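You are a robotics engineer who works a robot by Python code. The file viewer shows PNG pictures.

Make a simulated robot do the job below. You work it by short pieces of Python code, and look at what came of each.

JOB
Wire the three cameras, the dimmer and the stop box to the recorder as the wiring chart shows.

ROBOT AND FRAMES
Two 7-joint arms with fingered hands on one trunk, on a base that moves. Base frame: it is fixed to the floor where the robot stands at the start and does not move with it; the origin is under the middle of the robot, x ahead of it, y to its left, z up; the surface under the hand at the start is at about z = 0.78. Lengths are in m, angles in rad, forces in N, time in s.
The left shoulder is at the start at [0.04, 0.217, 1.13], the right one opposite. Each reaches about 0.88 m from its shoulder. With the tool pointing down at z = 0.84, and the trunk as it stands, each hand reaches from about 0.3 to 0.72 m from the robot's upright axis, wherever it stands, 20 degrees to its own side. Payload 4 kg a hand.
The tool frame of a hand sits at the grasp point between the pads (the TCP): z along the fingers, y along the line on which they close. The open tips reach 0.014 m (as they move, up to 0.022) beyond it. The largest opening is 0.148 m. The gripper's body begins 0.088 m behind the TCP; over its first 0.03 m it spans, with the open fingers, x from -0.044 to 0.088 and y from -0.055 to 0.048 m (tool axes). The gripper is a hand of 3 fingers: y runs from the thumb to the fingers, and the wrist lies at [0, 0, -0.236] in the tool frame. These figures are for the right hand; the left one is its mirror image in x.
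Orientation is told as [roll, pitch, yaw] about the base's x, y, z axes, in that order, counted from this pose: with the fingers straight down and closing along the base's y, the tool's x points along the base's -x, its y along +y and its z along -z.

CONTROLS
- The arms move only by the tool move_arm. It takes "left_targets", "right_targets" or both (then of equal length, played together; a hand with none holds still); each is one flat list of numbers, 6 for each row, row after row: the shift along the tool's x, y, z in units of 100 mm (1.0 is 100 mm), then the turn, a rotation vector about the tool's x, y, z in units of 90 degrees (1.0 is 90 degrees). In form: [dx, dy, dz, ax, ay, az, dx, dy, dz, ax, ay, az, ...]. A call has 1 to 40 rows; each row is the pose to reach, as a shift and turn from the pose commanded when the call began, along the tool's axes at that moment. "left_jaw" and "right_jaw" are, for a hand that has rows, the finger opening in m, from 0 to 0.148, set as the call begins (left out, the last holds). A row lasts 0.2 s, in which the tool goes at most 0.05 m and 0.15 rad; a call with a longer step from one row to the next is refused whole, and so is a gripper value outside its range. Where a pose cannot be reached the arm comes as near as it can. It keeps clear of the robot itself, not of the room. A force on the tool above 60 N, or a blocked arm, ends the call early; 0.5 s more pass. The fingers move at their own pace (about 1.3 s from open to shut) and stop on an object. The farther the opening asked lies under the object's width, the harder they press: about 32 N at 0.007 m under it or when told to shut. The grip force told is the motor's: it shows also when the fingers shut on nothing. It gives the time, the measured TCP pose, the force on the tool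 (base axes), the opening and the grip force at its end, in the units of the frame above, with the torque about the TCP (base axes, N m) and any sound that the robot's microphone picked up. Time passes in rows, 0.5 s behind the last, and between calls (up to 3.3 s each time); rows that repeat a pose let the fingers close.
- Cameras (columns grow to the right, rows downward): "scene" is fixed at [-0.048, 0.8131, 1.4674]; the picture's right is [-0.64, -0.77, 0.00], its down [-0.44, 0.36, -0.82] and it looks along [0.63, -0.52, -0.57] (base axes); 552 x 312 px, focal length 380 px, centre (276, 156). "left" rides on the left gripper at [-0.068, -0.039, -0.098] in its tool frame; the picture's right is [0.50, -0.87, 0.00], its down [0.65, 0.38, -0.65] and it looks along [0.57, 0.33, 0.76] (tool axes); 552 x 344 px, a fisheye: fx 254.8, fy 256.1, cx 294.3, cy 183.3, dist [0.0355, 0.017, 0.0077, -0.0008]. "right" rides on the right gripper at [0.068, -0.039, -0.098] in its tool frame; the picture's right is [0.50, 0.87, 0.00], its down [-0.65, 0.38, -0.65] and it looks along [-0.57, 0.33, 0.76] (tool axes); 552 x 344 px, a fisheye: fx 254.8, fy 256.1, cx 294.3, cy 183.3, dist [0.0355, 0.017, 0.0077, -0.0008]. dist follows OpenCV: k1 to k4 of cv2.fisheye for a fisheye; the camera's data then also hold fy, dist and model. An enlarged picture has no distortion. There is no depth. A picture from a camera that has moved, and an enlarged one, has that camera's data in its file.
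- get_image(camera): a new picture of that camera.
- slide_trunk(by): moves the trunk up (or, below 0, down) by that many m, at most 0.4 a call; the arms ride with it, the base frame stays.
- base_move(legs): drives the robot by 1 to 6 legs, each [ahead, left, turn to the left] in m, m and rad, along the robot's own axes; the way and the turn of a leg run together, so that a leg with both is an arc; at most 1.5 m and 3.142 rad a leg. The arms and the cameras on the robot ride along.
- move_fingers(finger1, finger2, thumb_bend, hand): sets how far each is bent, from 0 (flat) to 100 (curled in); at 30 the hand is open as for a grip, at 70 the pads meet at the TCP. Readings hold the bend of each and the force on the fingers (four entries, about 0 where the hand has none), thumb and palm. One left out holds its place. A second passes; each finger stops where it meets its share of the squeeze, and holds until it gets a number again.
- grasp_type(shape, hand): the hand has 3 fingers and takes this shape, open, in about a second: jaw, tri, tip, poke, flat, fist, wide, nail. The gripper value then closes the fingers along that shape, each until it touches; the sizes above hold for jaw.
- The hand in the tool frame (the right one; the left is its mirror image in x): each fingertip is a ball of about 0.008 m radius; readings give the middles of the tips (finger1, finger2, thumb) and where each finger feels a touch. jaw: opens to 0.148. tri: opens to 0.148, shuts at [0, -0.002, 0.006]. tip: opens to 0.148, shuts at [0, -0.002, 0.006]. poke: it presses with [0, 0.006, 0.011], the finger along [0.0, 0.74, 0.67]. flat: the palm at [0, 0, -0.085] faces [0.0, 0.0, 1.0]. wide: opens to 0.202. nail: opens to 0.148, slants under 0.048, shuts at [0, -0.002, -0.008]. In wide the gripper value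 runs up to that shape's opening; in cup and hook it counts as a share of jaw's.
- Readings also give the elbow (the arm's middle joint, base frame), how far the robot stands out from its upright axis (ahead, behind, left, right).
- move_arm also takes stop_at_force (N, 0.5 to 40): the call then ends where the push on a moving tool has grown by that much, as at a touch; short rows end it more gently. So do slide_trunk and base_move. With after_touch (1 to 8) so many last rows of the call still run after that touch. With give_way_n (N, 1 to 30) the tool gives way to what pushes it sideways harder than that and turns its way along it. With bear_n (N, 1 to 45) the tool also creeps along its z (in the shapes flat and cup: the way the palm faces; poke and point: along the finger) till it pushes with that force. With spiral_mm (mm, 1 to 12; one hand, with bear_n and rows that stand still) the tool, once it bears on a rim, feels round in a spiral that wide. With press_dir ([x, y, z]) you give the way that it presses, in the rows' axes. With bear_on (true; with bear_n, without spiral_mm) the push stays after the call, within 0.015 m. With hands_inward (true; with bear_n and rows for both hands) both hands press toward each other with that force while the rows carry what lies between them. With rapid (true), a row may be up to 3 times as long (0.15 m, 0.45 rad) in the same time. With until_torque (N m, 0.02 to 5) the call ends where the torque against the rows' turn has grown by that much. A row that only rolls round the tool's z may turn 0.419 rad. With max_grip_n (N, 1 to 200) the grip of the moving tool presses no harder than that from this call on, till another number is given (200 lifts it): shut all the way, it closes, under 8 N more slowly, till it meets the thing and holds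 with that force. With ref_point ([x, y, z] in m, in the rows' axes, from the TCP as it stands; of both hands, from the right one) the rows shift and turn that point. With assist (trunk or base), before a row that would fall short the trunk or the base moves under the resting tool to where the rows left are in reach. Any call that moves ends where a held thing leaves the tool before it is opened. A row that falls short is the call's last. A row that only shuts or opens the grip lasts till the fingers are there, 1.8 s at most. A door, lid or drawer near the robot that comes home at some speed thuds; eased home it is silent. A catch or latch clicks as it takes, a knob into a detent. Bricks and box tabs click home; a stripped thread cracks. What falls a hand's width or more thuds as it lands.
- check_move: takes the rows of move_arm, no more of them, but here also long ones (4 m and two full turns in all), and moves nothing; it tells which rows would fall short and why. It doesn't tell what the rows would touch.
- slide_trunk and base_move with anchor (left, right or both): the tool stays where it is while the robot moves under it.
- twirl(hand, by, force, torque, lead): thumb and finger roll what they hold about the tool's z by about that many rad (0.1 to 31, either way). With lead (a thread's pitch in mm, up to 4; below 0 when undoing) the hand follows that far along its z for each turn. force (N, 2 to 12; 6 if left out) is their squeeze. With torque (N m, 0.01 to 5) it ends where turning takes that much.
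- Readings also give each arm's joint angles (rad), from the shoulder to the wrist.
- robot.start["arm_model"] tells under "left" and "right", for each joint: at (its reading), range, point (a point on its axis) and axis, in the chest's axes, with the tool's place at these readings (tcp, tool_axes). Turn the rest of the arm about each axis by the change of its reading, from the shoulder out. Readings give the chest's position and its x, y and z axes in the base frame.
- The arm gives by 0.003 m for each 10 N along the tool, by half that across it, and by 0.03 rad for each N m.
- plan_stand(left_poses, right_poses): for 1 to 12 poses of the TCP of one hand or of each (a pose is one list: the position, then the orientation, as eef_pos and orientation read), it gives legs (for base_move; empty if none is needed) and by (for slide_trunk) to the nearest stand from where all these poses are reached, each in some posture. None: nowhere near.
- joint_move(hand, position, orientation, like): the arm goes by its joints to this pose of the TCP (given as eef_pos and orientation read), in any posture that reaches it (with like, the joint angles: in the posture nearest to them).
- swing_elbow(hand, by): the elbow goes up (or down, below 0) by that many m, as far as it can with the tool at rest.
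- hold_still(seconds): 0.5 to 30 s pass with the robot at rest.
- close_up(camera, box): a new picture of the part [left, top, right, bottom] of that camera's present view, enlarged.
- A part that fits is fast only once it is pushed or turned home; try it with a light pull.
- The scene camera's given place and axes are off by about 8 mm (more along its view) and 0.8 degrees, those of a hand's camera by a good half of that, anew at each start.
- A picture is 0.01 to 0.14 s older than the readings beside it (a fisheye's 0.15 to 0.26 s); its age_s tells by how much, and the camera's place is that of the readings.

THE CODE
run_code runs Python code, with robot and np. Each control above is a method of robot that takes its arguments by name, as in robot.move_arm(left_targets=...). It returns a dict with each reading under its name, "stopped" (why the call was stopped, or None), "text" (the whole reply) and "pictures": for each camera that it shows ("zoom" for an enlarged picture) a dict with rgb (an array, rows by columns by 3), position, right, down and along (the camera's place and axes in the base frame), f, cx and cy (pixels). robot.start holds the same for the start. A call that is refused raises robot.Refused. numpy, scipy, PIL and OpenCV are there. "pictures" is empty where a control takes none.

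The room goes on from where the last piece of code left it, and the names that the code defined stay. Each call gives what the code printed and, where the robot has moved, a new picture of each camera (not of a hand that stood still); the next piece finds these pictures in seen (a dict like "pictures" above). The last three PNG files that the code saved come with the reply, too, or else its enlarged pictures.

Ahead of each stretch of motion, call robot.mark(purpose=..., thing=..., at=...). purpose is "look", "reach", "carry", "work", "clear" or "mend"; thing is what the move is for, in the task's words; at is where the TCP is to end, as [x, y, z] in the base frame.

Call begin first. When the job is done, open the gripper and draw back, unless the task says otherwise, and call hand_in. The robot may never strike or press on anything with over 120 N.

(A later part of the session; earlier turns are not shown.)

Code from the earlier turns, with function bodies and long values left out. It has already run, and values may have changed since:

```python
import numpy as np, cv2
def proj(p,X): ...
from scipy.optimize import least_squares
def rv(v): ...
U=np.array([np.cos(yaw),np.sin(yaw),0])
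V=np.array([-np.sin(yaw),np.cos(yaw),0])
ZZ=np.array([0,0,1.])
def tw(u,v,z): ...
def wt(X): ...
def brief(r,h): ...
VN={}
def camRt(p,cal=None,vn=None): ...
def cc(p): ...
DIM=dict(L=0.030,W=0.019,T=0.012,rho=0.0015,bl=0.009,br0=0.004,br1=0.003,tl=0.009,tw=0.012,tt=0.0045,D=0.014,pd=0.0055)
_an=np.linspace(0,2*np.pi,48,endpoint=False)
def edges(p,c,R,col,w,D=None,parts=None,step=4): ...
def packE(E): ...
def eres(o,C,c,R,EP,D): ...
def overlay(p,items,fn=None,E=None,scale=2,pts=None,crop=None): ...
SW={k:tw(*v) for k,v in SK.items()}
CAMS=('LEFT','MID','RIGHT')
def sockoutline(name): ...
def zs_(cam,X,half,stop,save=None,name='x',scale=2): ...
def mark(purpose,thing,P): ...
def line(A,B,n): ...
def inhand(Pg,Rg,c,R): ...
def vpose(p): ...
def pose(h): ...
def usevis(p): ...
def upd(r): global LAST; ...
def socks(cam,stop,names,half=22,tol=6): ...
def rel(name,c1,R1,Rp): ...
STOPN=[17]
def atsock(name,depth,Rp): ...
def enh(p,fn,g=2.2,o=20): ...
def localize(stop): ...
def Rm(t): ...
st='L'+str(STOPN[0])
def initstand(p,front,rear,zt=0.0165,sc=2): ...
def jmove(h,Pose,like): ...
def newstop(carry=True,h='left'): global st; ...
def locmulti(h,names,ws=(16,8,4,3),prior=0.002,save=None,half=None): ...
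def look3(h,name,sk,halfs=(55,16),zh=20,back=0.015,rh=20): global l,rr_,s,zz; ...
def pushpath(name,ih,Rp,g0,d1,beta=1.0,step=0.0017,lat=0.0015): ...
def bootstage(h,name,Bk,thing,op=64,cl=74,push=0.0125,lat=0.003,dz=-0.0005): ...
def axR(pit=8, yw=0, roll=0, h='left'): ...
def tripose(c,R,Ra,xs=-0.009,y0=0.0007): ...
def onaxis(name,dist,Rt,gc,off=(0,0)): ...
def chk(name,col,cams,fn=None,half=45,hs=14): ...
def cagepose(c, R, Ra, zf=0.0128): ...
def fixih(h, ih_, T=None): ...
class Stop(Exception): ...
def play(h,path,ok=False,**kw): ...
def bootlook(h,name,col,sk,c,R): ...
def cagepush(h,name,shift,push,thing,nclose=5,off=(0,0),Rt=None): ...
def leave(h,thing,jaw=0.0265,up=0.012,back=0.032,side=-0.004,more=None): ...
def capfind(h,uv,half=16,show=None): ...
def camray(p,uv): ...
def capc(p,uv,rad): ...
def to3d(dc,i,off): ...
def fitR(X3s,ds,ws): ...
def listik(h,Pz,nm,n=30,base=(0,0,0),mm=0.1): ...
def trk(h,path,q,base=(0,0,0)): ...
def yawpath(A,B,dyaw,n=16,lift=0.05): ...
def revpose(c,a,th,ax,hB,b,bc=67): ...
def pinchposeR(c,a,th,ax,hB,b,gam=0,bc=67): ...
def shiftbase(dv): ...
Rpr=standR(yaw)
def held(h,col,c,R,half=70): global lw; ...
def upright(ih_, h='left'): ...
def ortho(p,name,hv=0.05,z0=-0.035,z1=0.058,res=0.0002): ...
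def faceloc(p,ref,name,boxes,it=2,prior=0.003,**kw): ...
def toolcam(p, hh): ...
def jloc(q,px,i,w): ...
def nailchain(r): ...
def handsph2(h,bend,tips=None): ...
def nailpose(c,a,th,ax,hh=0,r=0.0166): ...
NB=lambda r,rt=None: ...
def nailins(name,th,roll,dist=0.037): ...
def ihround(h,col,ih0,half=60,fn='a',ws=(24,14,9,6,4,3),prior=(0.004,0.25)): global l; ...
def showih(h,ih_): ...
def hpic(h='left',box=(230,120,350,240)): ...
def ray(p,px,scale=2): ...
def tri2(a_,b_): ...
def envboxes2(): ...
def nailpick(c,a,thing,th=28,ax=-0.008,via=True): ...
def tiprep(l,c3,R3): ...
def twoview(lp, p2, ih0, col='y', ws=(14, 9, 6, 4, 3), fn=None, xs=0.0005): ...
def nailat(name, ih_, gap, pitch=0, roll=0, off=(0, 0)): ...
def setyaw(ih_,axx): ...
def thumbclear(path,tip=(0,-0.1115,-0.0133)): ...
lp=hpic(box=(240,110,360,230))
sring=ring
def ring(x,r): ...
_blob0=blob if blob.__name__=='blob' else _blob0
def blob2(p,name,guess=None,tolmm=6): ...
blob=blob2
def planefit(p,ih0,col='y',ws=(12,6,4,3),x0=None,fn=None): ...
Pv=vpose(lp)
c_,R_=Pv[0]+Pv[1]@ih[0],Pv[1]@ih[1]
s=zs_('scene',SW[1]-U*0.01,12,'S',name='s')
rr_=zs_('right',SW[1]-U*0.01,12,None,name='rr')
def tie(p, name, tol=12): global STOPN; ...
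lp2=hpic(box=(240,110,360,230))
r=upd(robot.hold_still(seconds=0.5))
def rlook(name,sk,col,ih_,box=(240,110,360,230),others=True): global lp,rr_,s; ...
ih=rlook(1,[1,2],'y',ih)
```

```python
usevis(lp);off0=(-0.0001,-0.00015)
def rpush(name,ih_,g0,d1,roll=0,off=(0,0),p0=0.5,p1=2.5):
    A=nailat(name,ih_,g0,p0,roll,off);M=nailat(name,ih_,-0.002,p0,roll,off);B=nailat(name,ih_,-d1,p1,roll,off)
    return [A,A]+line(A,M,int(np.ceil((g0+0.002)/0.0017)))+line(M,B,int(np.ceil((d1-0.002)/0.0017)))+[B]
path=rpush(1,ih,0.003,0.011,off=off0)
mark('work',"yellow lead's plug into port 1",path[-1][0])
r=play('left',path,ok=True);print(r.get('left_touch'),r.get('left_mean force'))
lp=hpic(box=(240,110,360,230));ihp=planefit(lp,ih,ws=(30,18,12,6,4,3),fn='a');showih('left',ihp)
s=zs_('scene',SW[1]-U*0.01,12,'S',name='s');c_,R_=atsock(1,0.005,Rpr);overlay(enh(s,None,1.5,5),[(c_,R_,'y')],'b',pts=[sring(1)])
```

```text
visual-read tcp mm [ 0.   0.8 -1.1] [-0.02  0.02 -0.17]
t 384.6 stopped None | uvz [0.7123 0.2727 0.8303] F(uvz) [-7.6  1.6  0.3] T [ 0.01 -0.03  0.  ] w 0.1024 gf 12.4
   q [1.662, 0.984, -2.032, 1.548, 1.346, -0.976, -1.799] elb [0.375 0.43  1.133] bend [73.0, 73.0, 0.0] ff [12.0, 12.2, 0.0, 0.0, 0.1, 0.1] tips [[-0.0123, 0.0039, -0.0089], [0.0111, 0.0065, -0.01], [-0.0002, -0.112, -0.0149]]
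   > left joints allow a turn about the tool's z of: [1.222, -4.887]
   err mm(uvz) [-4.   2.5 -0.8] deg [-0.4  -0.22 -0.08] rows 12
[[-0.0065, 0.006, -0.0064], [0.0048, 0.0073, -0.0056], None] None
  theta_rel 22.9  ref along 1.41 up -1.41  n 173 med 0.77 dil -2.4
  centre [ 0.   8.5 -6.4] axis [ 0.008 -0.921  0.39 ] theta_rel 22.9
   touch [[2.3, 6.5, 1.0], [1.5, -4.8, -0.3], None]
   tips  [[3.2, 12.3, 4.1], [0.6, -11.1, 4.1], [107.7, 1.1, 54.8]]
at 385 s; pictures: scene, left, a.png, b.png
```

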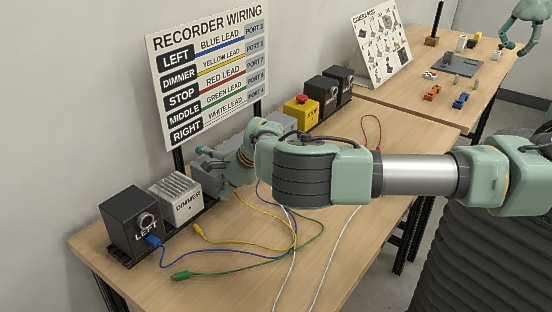

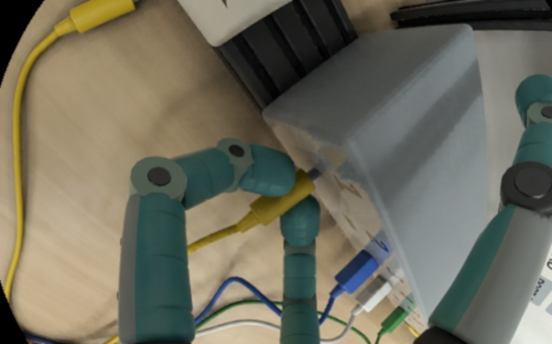

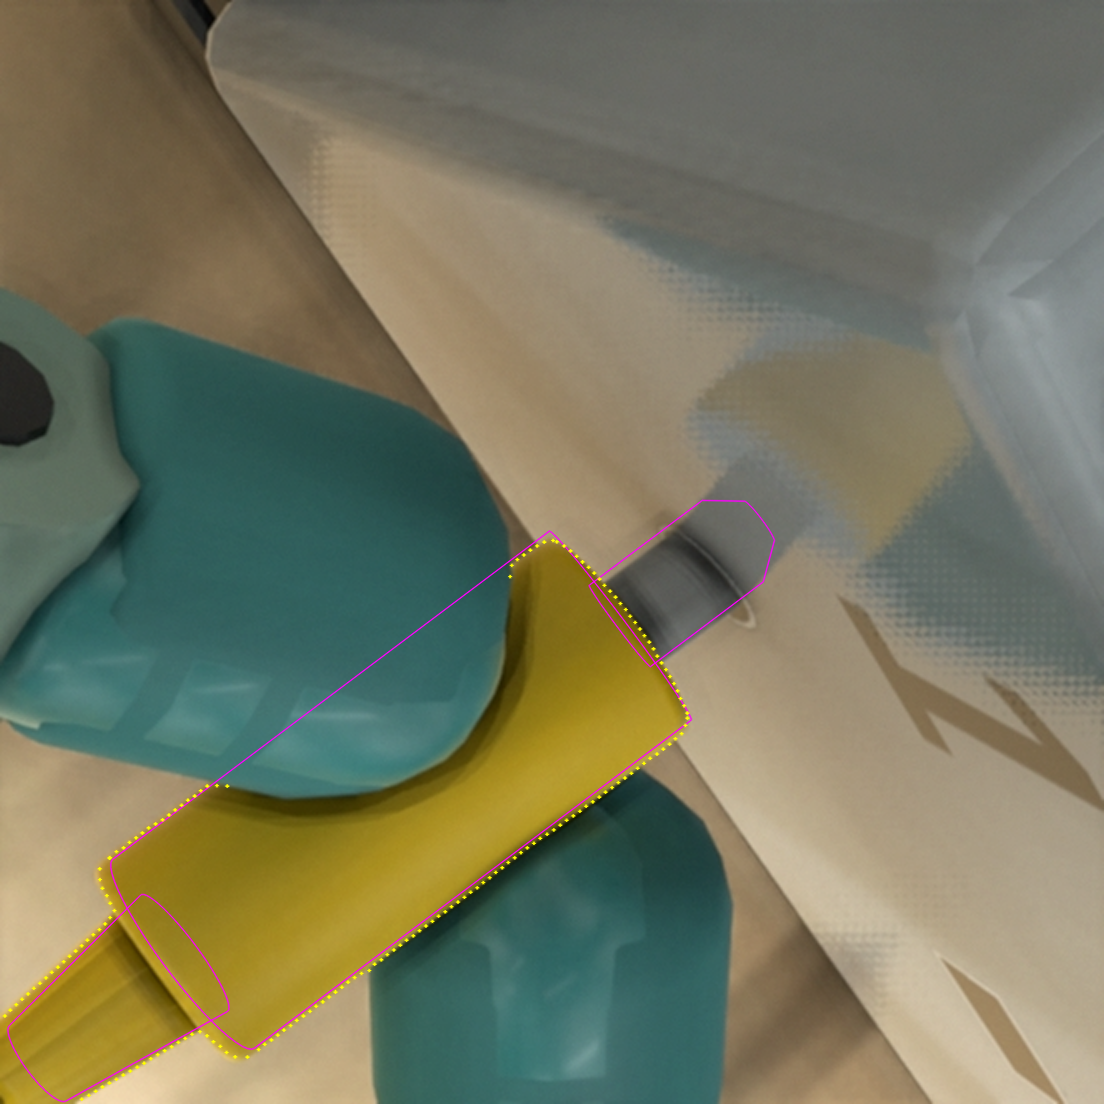

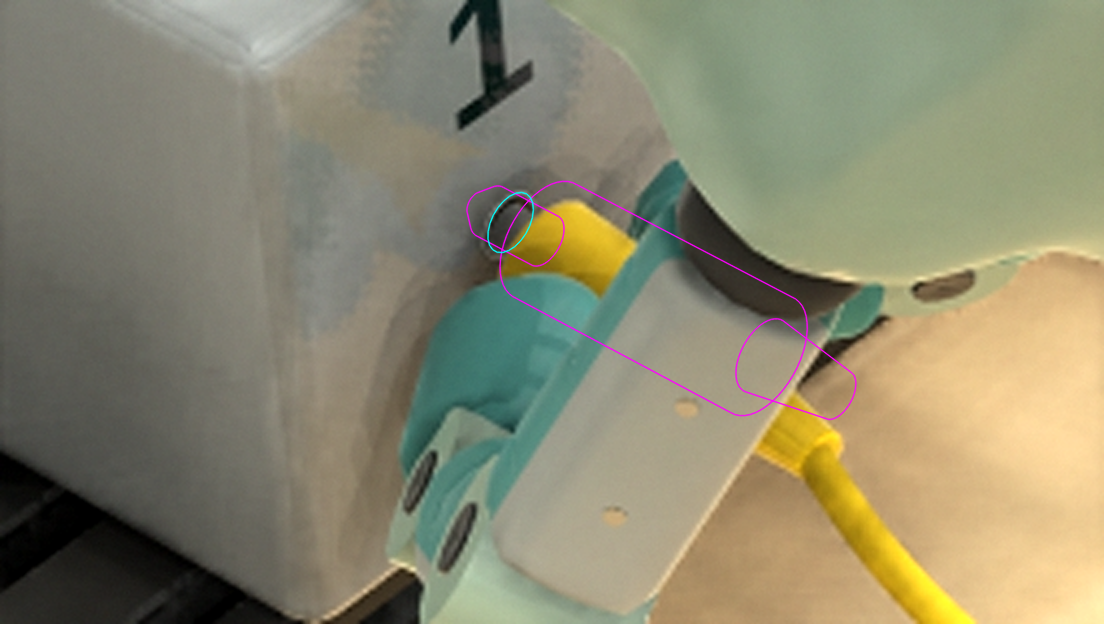

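```python
def sockfit(name,col,ps,v0=(4,0,0),ws=(30,18,12,6,4,3),fn=('a','b','c'),sdm=0.35):
    # plug whose pin passes through the socket's mouth: depth mm, pitch (nose up) and yaw (nose left) in degrees
    def un(v):
        R_=rv(ZZ*np.radians(v[2]))@rv(V*np.radians(-v[1]))@Rpr;return SW[name]+V*v[3]*1e-3+ZZ*v[4]*1e-3-R_[:,0]*(0.0241-v[0]*1e-3),R_
    v=np.r_[v0,0,0,np.zeros(len(ps))].astype(float)
    for w in ws:
        c_,R_=un(v);Es=[edges(p,c_,R_,col,max(5,w*(1 if p['cam']=='left' else 0.7))) for p in ps];EPs=[packE(E) for E in Es];cams=[camRt(p) for p in ps]
        def f(v_):
            c_,R_=un(v_);return np.concatenate([(eres(o,C,c_,R_,EP,DIM)/(np.linalg.norm(c_-o)/p['f'])-v_[5+i])/max(0.9,w/6) for i,((o,C),EP,p) in enumerate(zip(cams,EPs,ps))]+[v_[3:5]/sdm*2,v_[5:]*2])
        r_=least_squares(f,v,loss='cauchy');v=r_.x
    c_,R_=un(v);print('  depth %.1f pitch %.1f yaw %.1f mouth v %.2f z %.2f'%tuple(v[:5]),'n',[len(E) for E in Es],'med %.2f'%np.median(np.abs(r_.fun)),'centre off (v,z) mm',(wt(c_-SW[name])[1:]*1000).round(1))
    for p,E,n_ in zip(ps,Es,fn or ()): overlay(enh(p,None,1.5,5),[(c_,R_,col)],n_,E,pts=[sring(name)])
    return c_,R_,v
newstop(True,'left');socks('left',st,[2],tol=6);localize(st)
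lp=hpic(box=(240,110,360,230));s=zs_('scene',SW[1]-U*0.01,12,'S',name='s');VN['Ts1']=np.r_[0.00014,-0.00032,0,0,0,0];s['stop']='Ts1'
rr_=zs_('right',SW[1]-U*0.01,12,None,name='rr');tie(rr_,2)
c_,R_,v=sockfit(1,'y',[lp,s,rr_],v0=(4,7,-7))
```

```text
s 2 [ 0.1 -8.8]
  loc L114 [-0.5  0.5  0. ] [-0.06 -0.06  0.02] res 0.1
  tied right [-2.84 -4.49]
  depth 3.6 pitch 3.8 yaw -5.8 mouth v -0.23 z -0.12 n [174, 41, 23] med 0.68 centre off (v,z) mm [ 1.8 -1.5]
at 385 s; pictures: a.png, b.png, c.png
```

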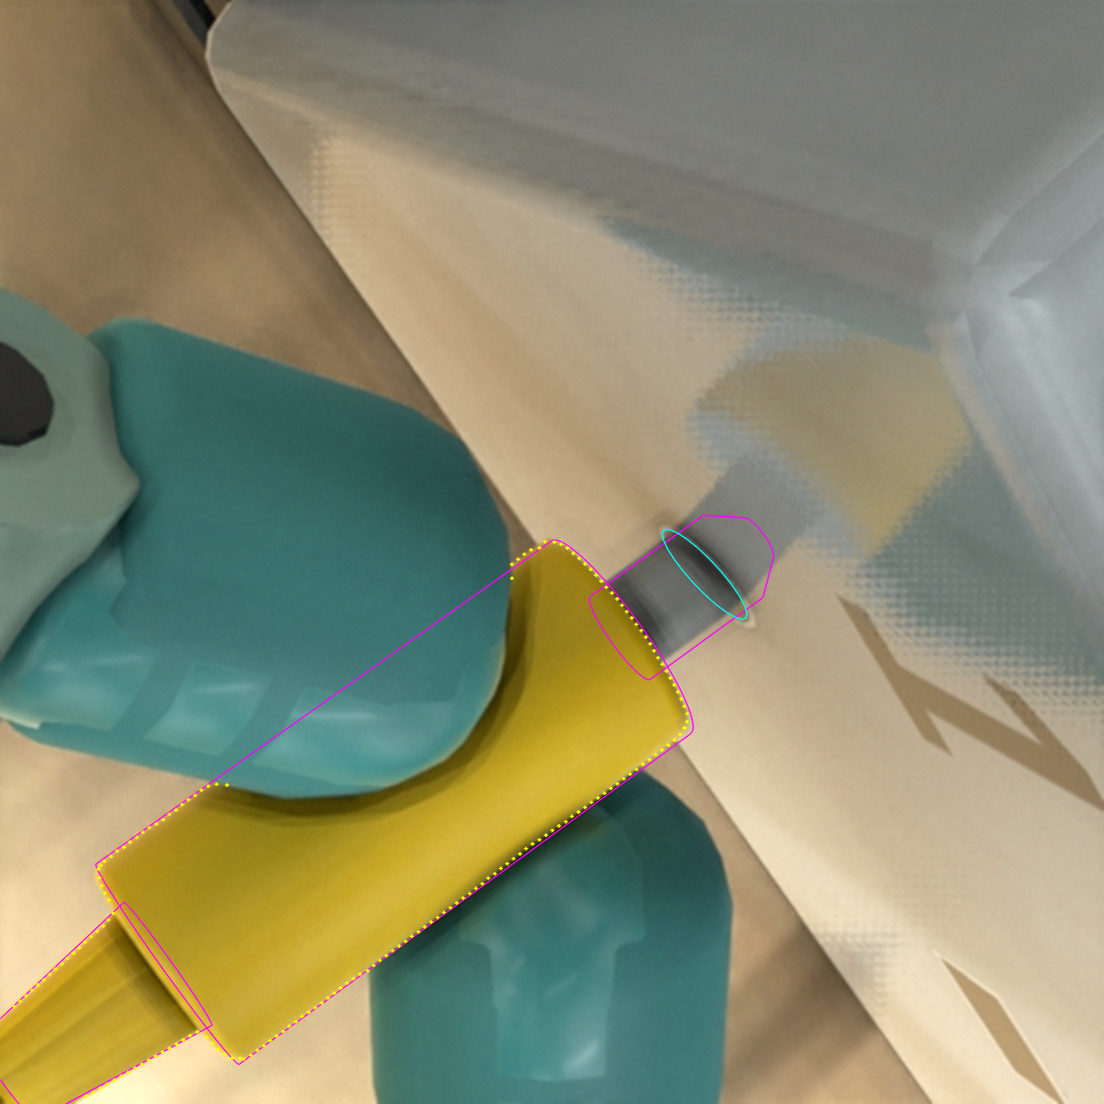

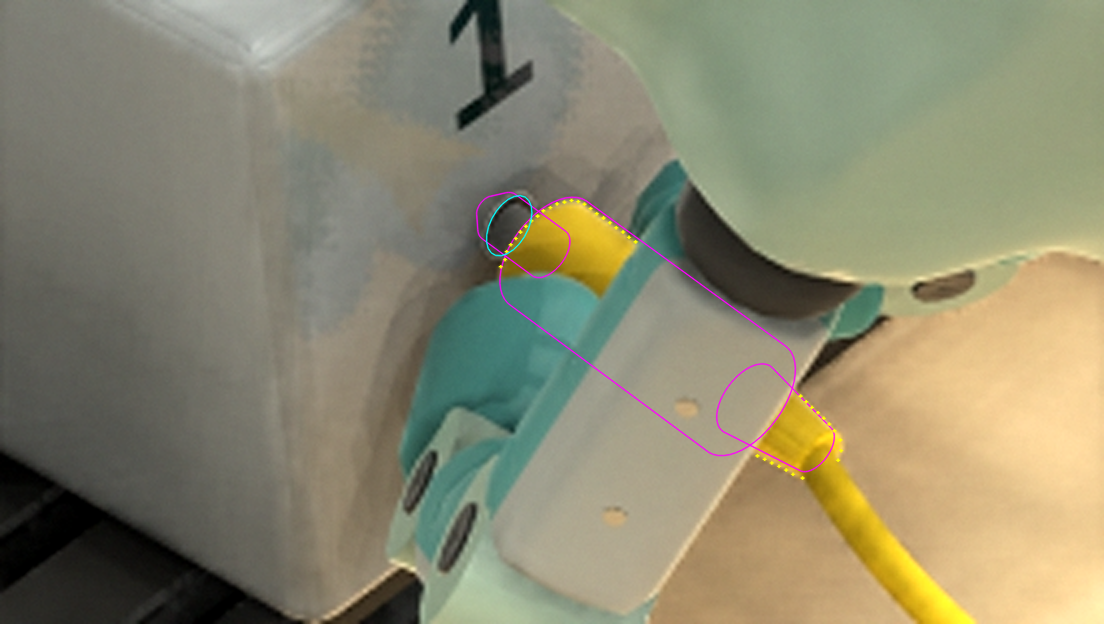

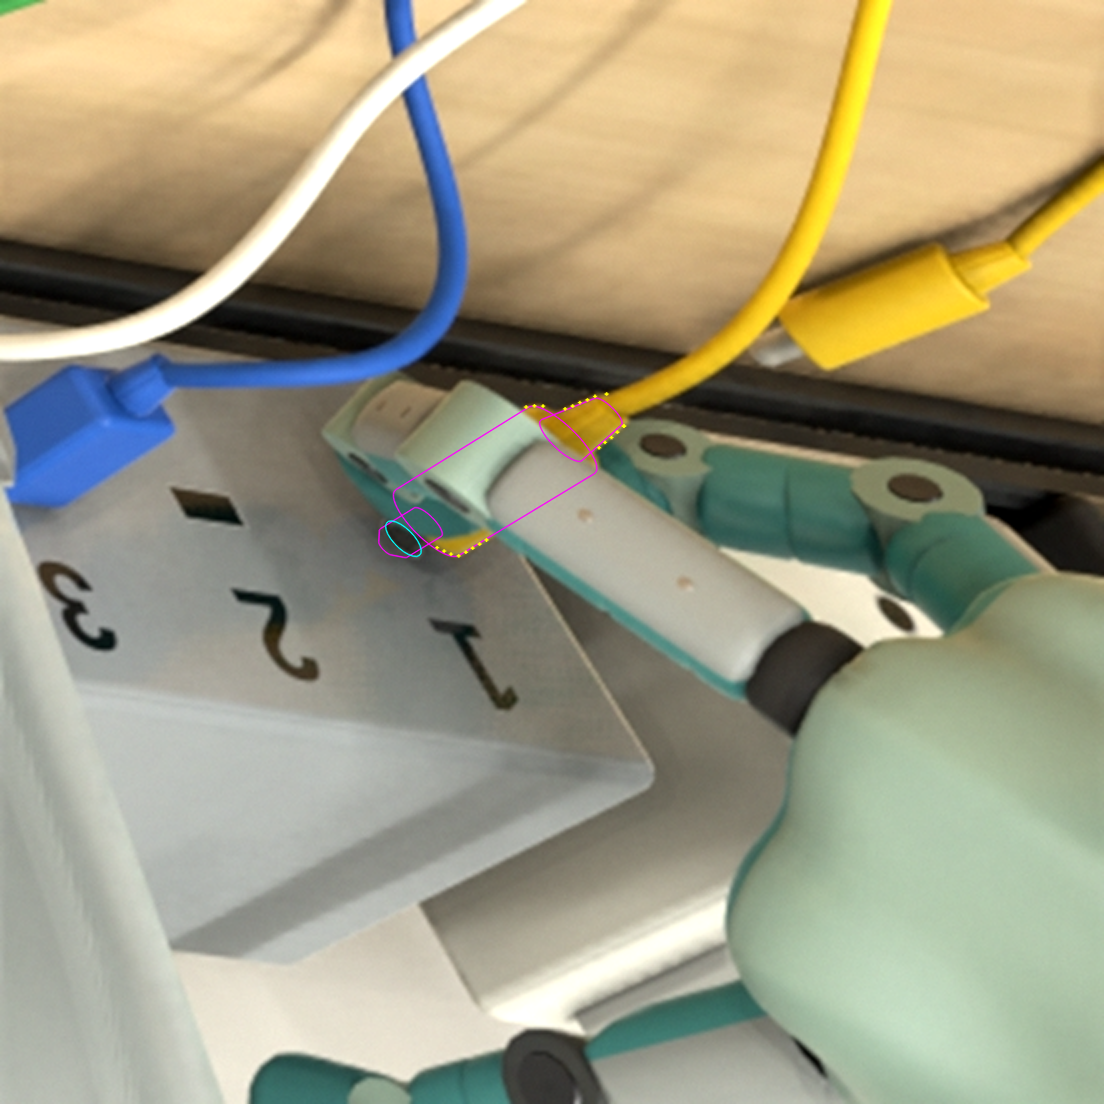

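```python
P0,R0_=pose('left')
A=(P0+tw(0.001,-0.0022,0.0016),R0_);B=(P0+tw(0.006,-0.0030,0.0022),R0_)
path=line((P0,R0_),A,2)+line(A,B,4)+[B,B]
mark('work',"yellow lead's plug into port 1",B[0])
r=play('left',path,ok=True);print(r.get('left_touch'),r.get('left_mean force'),r.get('heard'))
def plook(name,sk,col,v0,tie_s=None,tie_r=None):
    global lp,s,rr_
    newstop(True,'left');socks('left',st,sk,tol=6);localize(st)
    lp=hpic(box=(240,110,360,230));s=zs_('scene',SW[name]-U*0.01,12,'S',name='s');ps=[lp,s]
    if tie_s: s['stop']=tie_s
    if tie_r:
        rr_=zs_('right',SW[name]-U*0.01,12,None,name='rr');rr_['stop']=tie_r;ps.append(rr_)
    return sockfit(name,col,ps,v0=v0,ws=(40,30,18,12,6,4,3))
TR1=rr_['stop']
c_,R_,v=plook(1,[2],'y',(6,0,0),'Ts1',TR1)
```

```text
t 386.3 stopped None | uvz [0.7156 0.2709 0.8321] F(uvz) [-10.7   0.9  -0.6] T [ 0.   -0.03  0.05] w 0.1042 gf 12.9
   q [1.662, 0.974, -2.03, 1.531, 1.358, -0.976, -1.81] elb [0.377 0.429 1.133] bend [72.0, 73.0, 0.0] ff [13.6, 12.4, 0.0, 0.1, 0.2, 0.1] tips [[-0.012, 0.0071, -0.0089], [0.0111, 0.0078, -0.0099], [-0.0002, -0.112, -0.0149]]
   > left joints allow a turn about the tool's z of: [1.222, -4.887]
   err mm(uvz) [-2.7  1.2 -0.4] deg [ 0.   -0.06 -0.1 ] rows 8
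[[-0.007, 0.0075, -0.0071], [0.0045, 0.009, -0.0079], None] [-10.06, -0.58, -0.2] None
  s 2 None
  depth 3.6 pitch 7.0 yaw 0.6 mouth v 1.47 z 1.55 n [159, 46, 22] med 0.42 centre off (v,z) mm [ 1.3 -1. ]
at 386 s; pictures: scene, left, a.png, b.png, c.png
```

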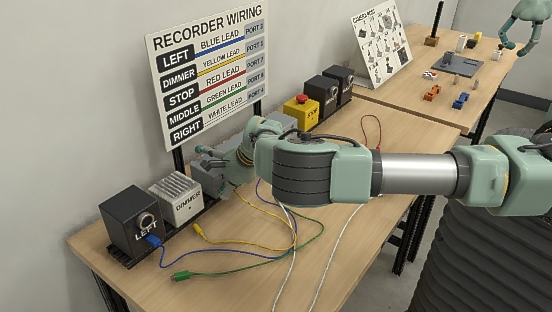

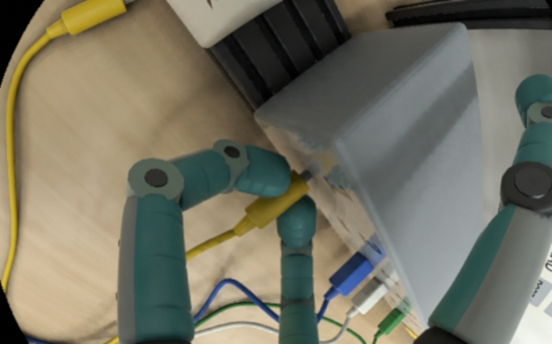

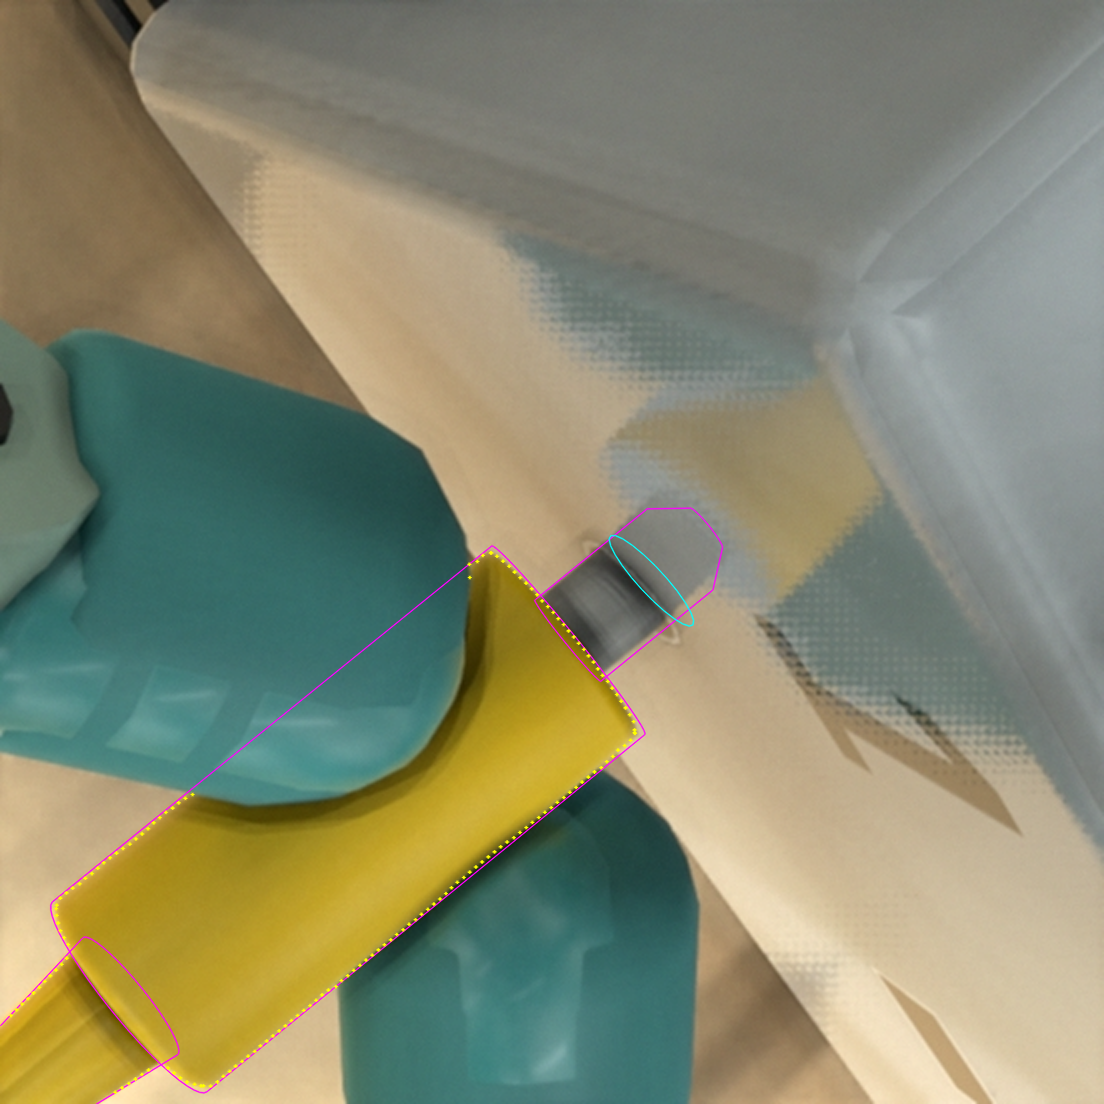

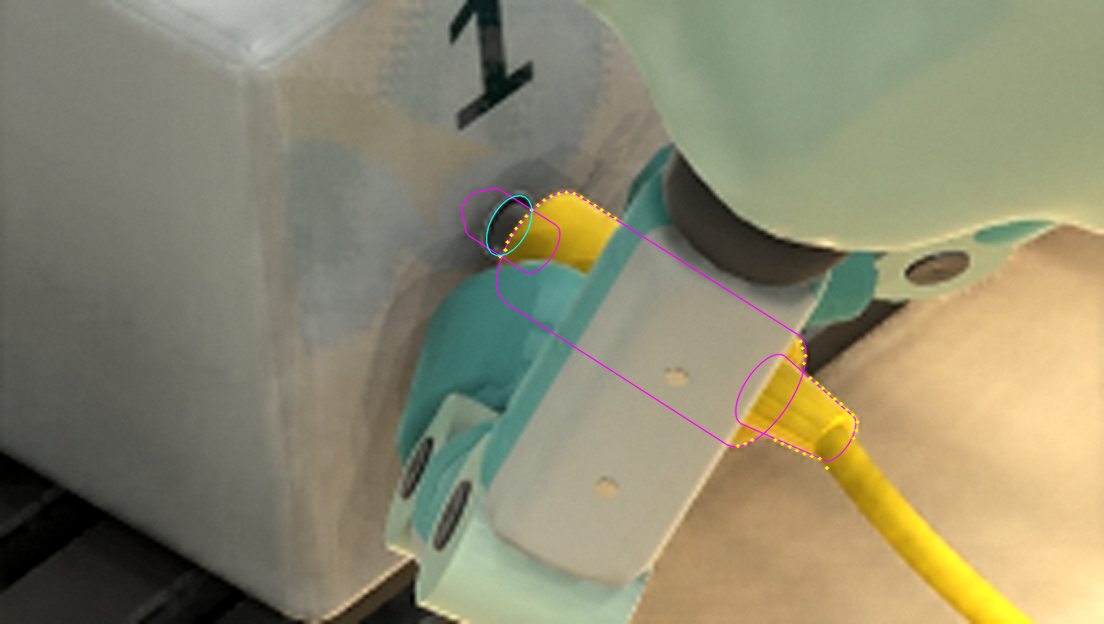

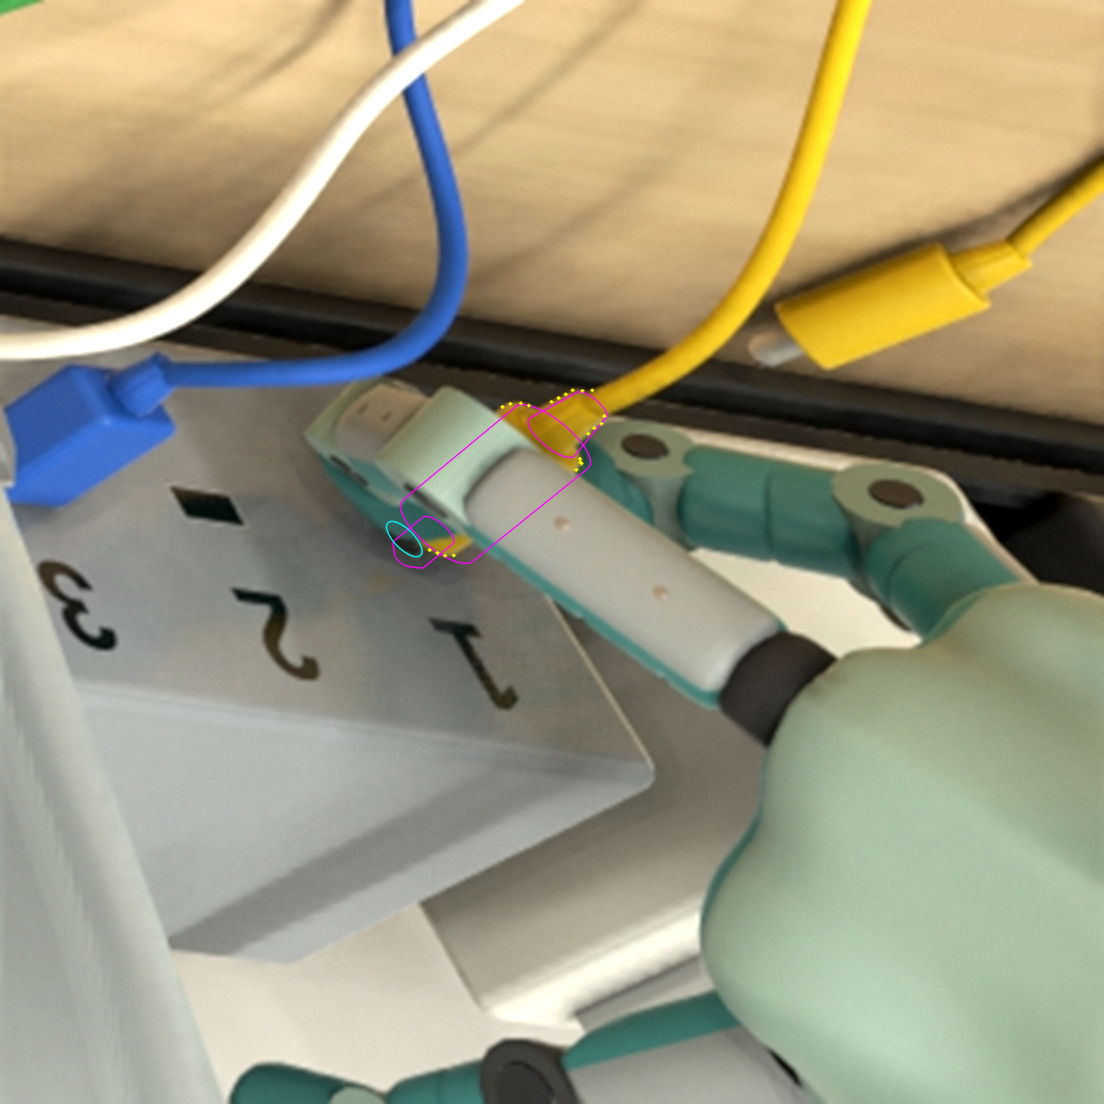

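```python
def tiepx(p,name,px,scale=2):
    o,C=camRt(p);y=C.T@(SW[name]-o);b=(np.array(px)+0.5)/scale-0.5;e=(b-proj(cc(p),SW[name])[0])/p['f']*y[2]
    C0=np.stack([p['right'],p['down'],p['along']],1);VN[p['stop']][:3]-=C0.T@(C[:,:2]@e);print('  tied',(e*1000).round(2))
tiepx(lp,1,(633,591))
c_,R_,v=sockfit(1,'y',[lp,s,rr_],v0=(4.5,4,-1),ws=(18,12,6,4,3))
ihp=inhand(*vpose(lp),c_,R_);showih('left',ihp)
```

```text
tied [-0.95  0.57]
  depth 4.8 pitch 4.8 yaw -0.7 mouth v 0.04 z -0.41 n [158, 46, 24] med 0.34 centre off (v,z) mm [ 0.3 -2. ]
  centre [-1.7 10.7 -9. ] axis [ 0.018 -0.883  0.468] theta_rel 27.9
   touch [[3.6, 5.4, -0.2], [2.1, -6.2, -0.2], None]
   tips  [[3.0, 10.4, 1.6], [2.4, -12.7, 2.2], [105.6, 0.4, 62.7]]
at 386 s; pictures: a.png, b.png, c.png
```

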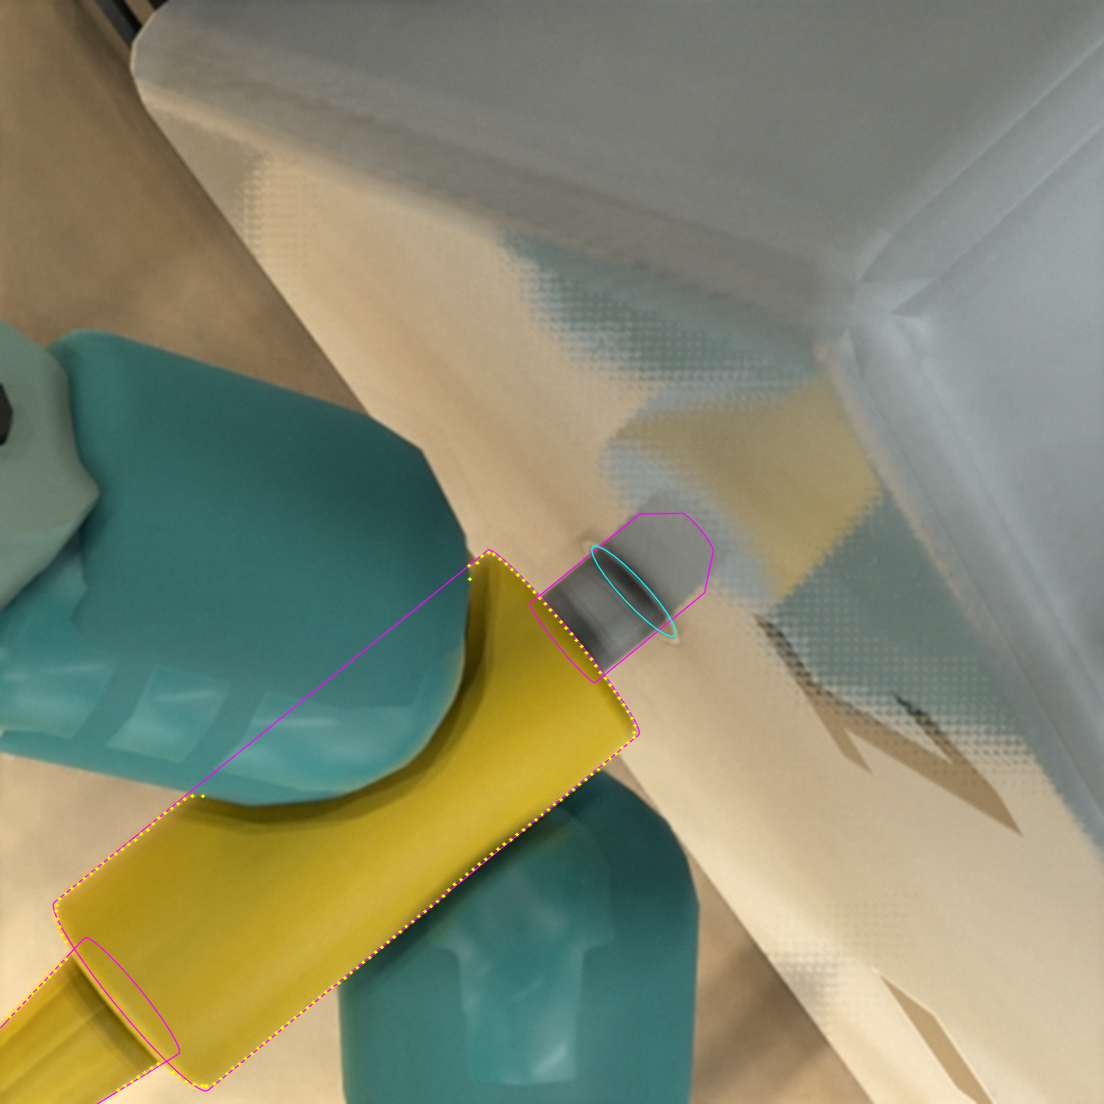

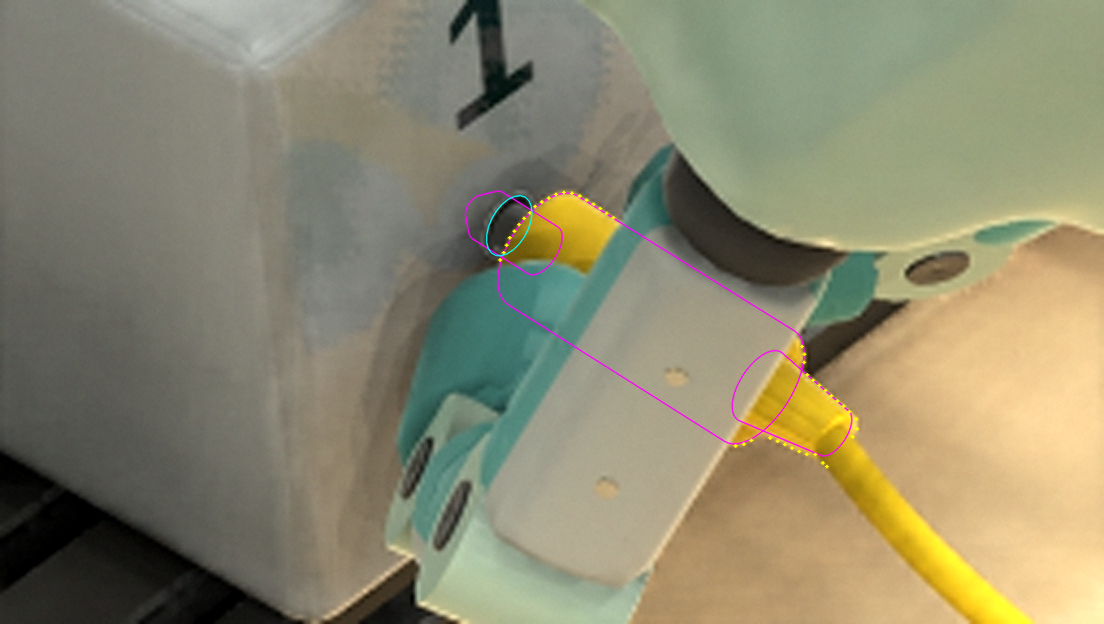

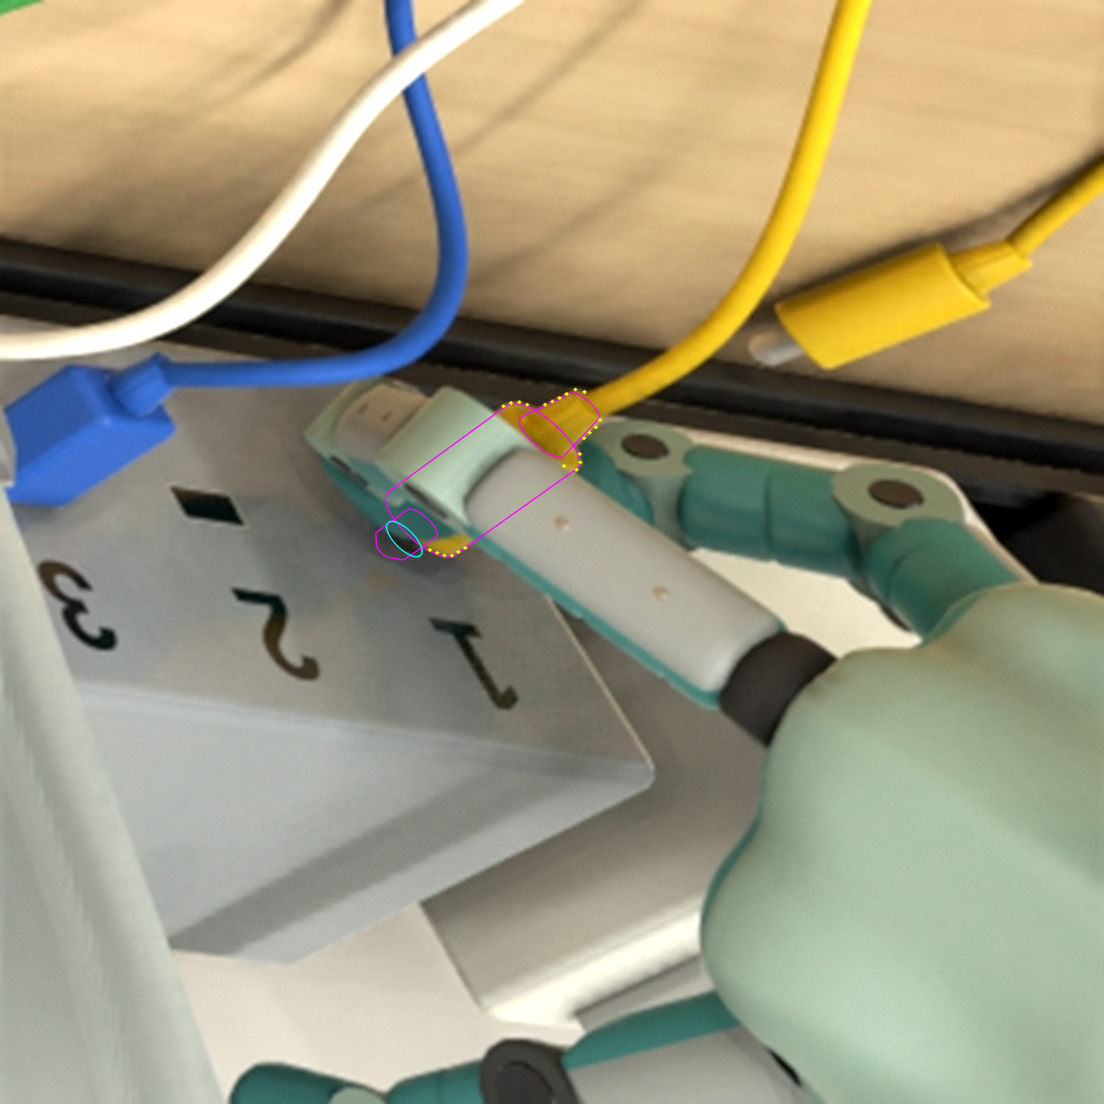

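```python
P0,R0_=pose('left')
A=(P0+tw(0.001,-0.0004,0.002),R0_);B=(P0+tw(0.006,-0.0012,0.0032),R0_)
path=line((P0,R0_),A,1)+line(A,B,3)+[B,B]
mark('work',"yellow lead's plug into port 1",B[0])
r=play('left',path,ok=True);print(r.get('left_touch'),wt(np.array(r['left_mean force'])),r.get('heard'))
c_,R_,v=plook(1,[2],'y',(5.5,2,0),'Ts1',TR1)
```

```text
t 387.6 stopped None | uvz [0.722  0.2691 0.8342] F(uvz) [-12.6   1.3  -0.3] T [-0.04 -0.01  0.03] w 0.1055 gf 13.5
   q [1.66, 0.956, -2.025, 1.497, 1.381, -0.97, -1.838] elb [0.383 0.422 1.134] bend [72.0, 73.0, 0.0] ff [14.8, 12.3, 0.0, 0.0, 0.0, 0.1] tips [[-0.012, 0.0082, -0.0089], [0.0109, 0.0078, -0.0095], [-0.0002, -0.112, -0.0149]]
   > left joints allow a turn about the tool's z of: [1.222, -4.887]
   err mm(uvz) [ 0.5 -0.6 -1.1] deg [-0.11  0.01  0.13] rows 6
[[-0.0069, 0.0082, -0.0067], [0.006, 0.0091, -0.0067], None] [-11.9659   1.8607  -1.51  ] None
  s 2 None
  depth 6.7 pitch -0.6 yaw 2.4 mouth v 0.16 z -0.24 n [108, 43, 24] med 0.27 centre off (v,z) mm [-0.6 -0.1]
at 388 s; pictures: scene, left, a.png, b.png, c.png
```

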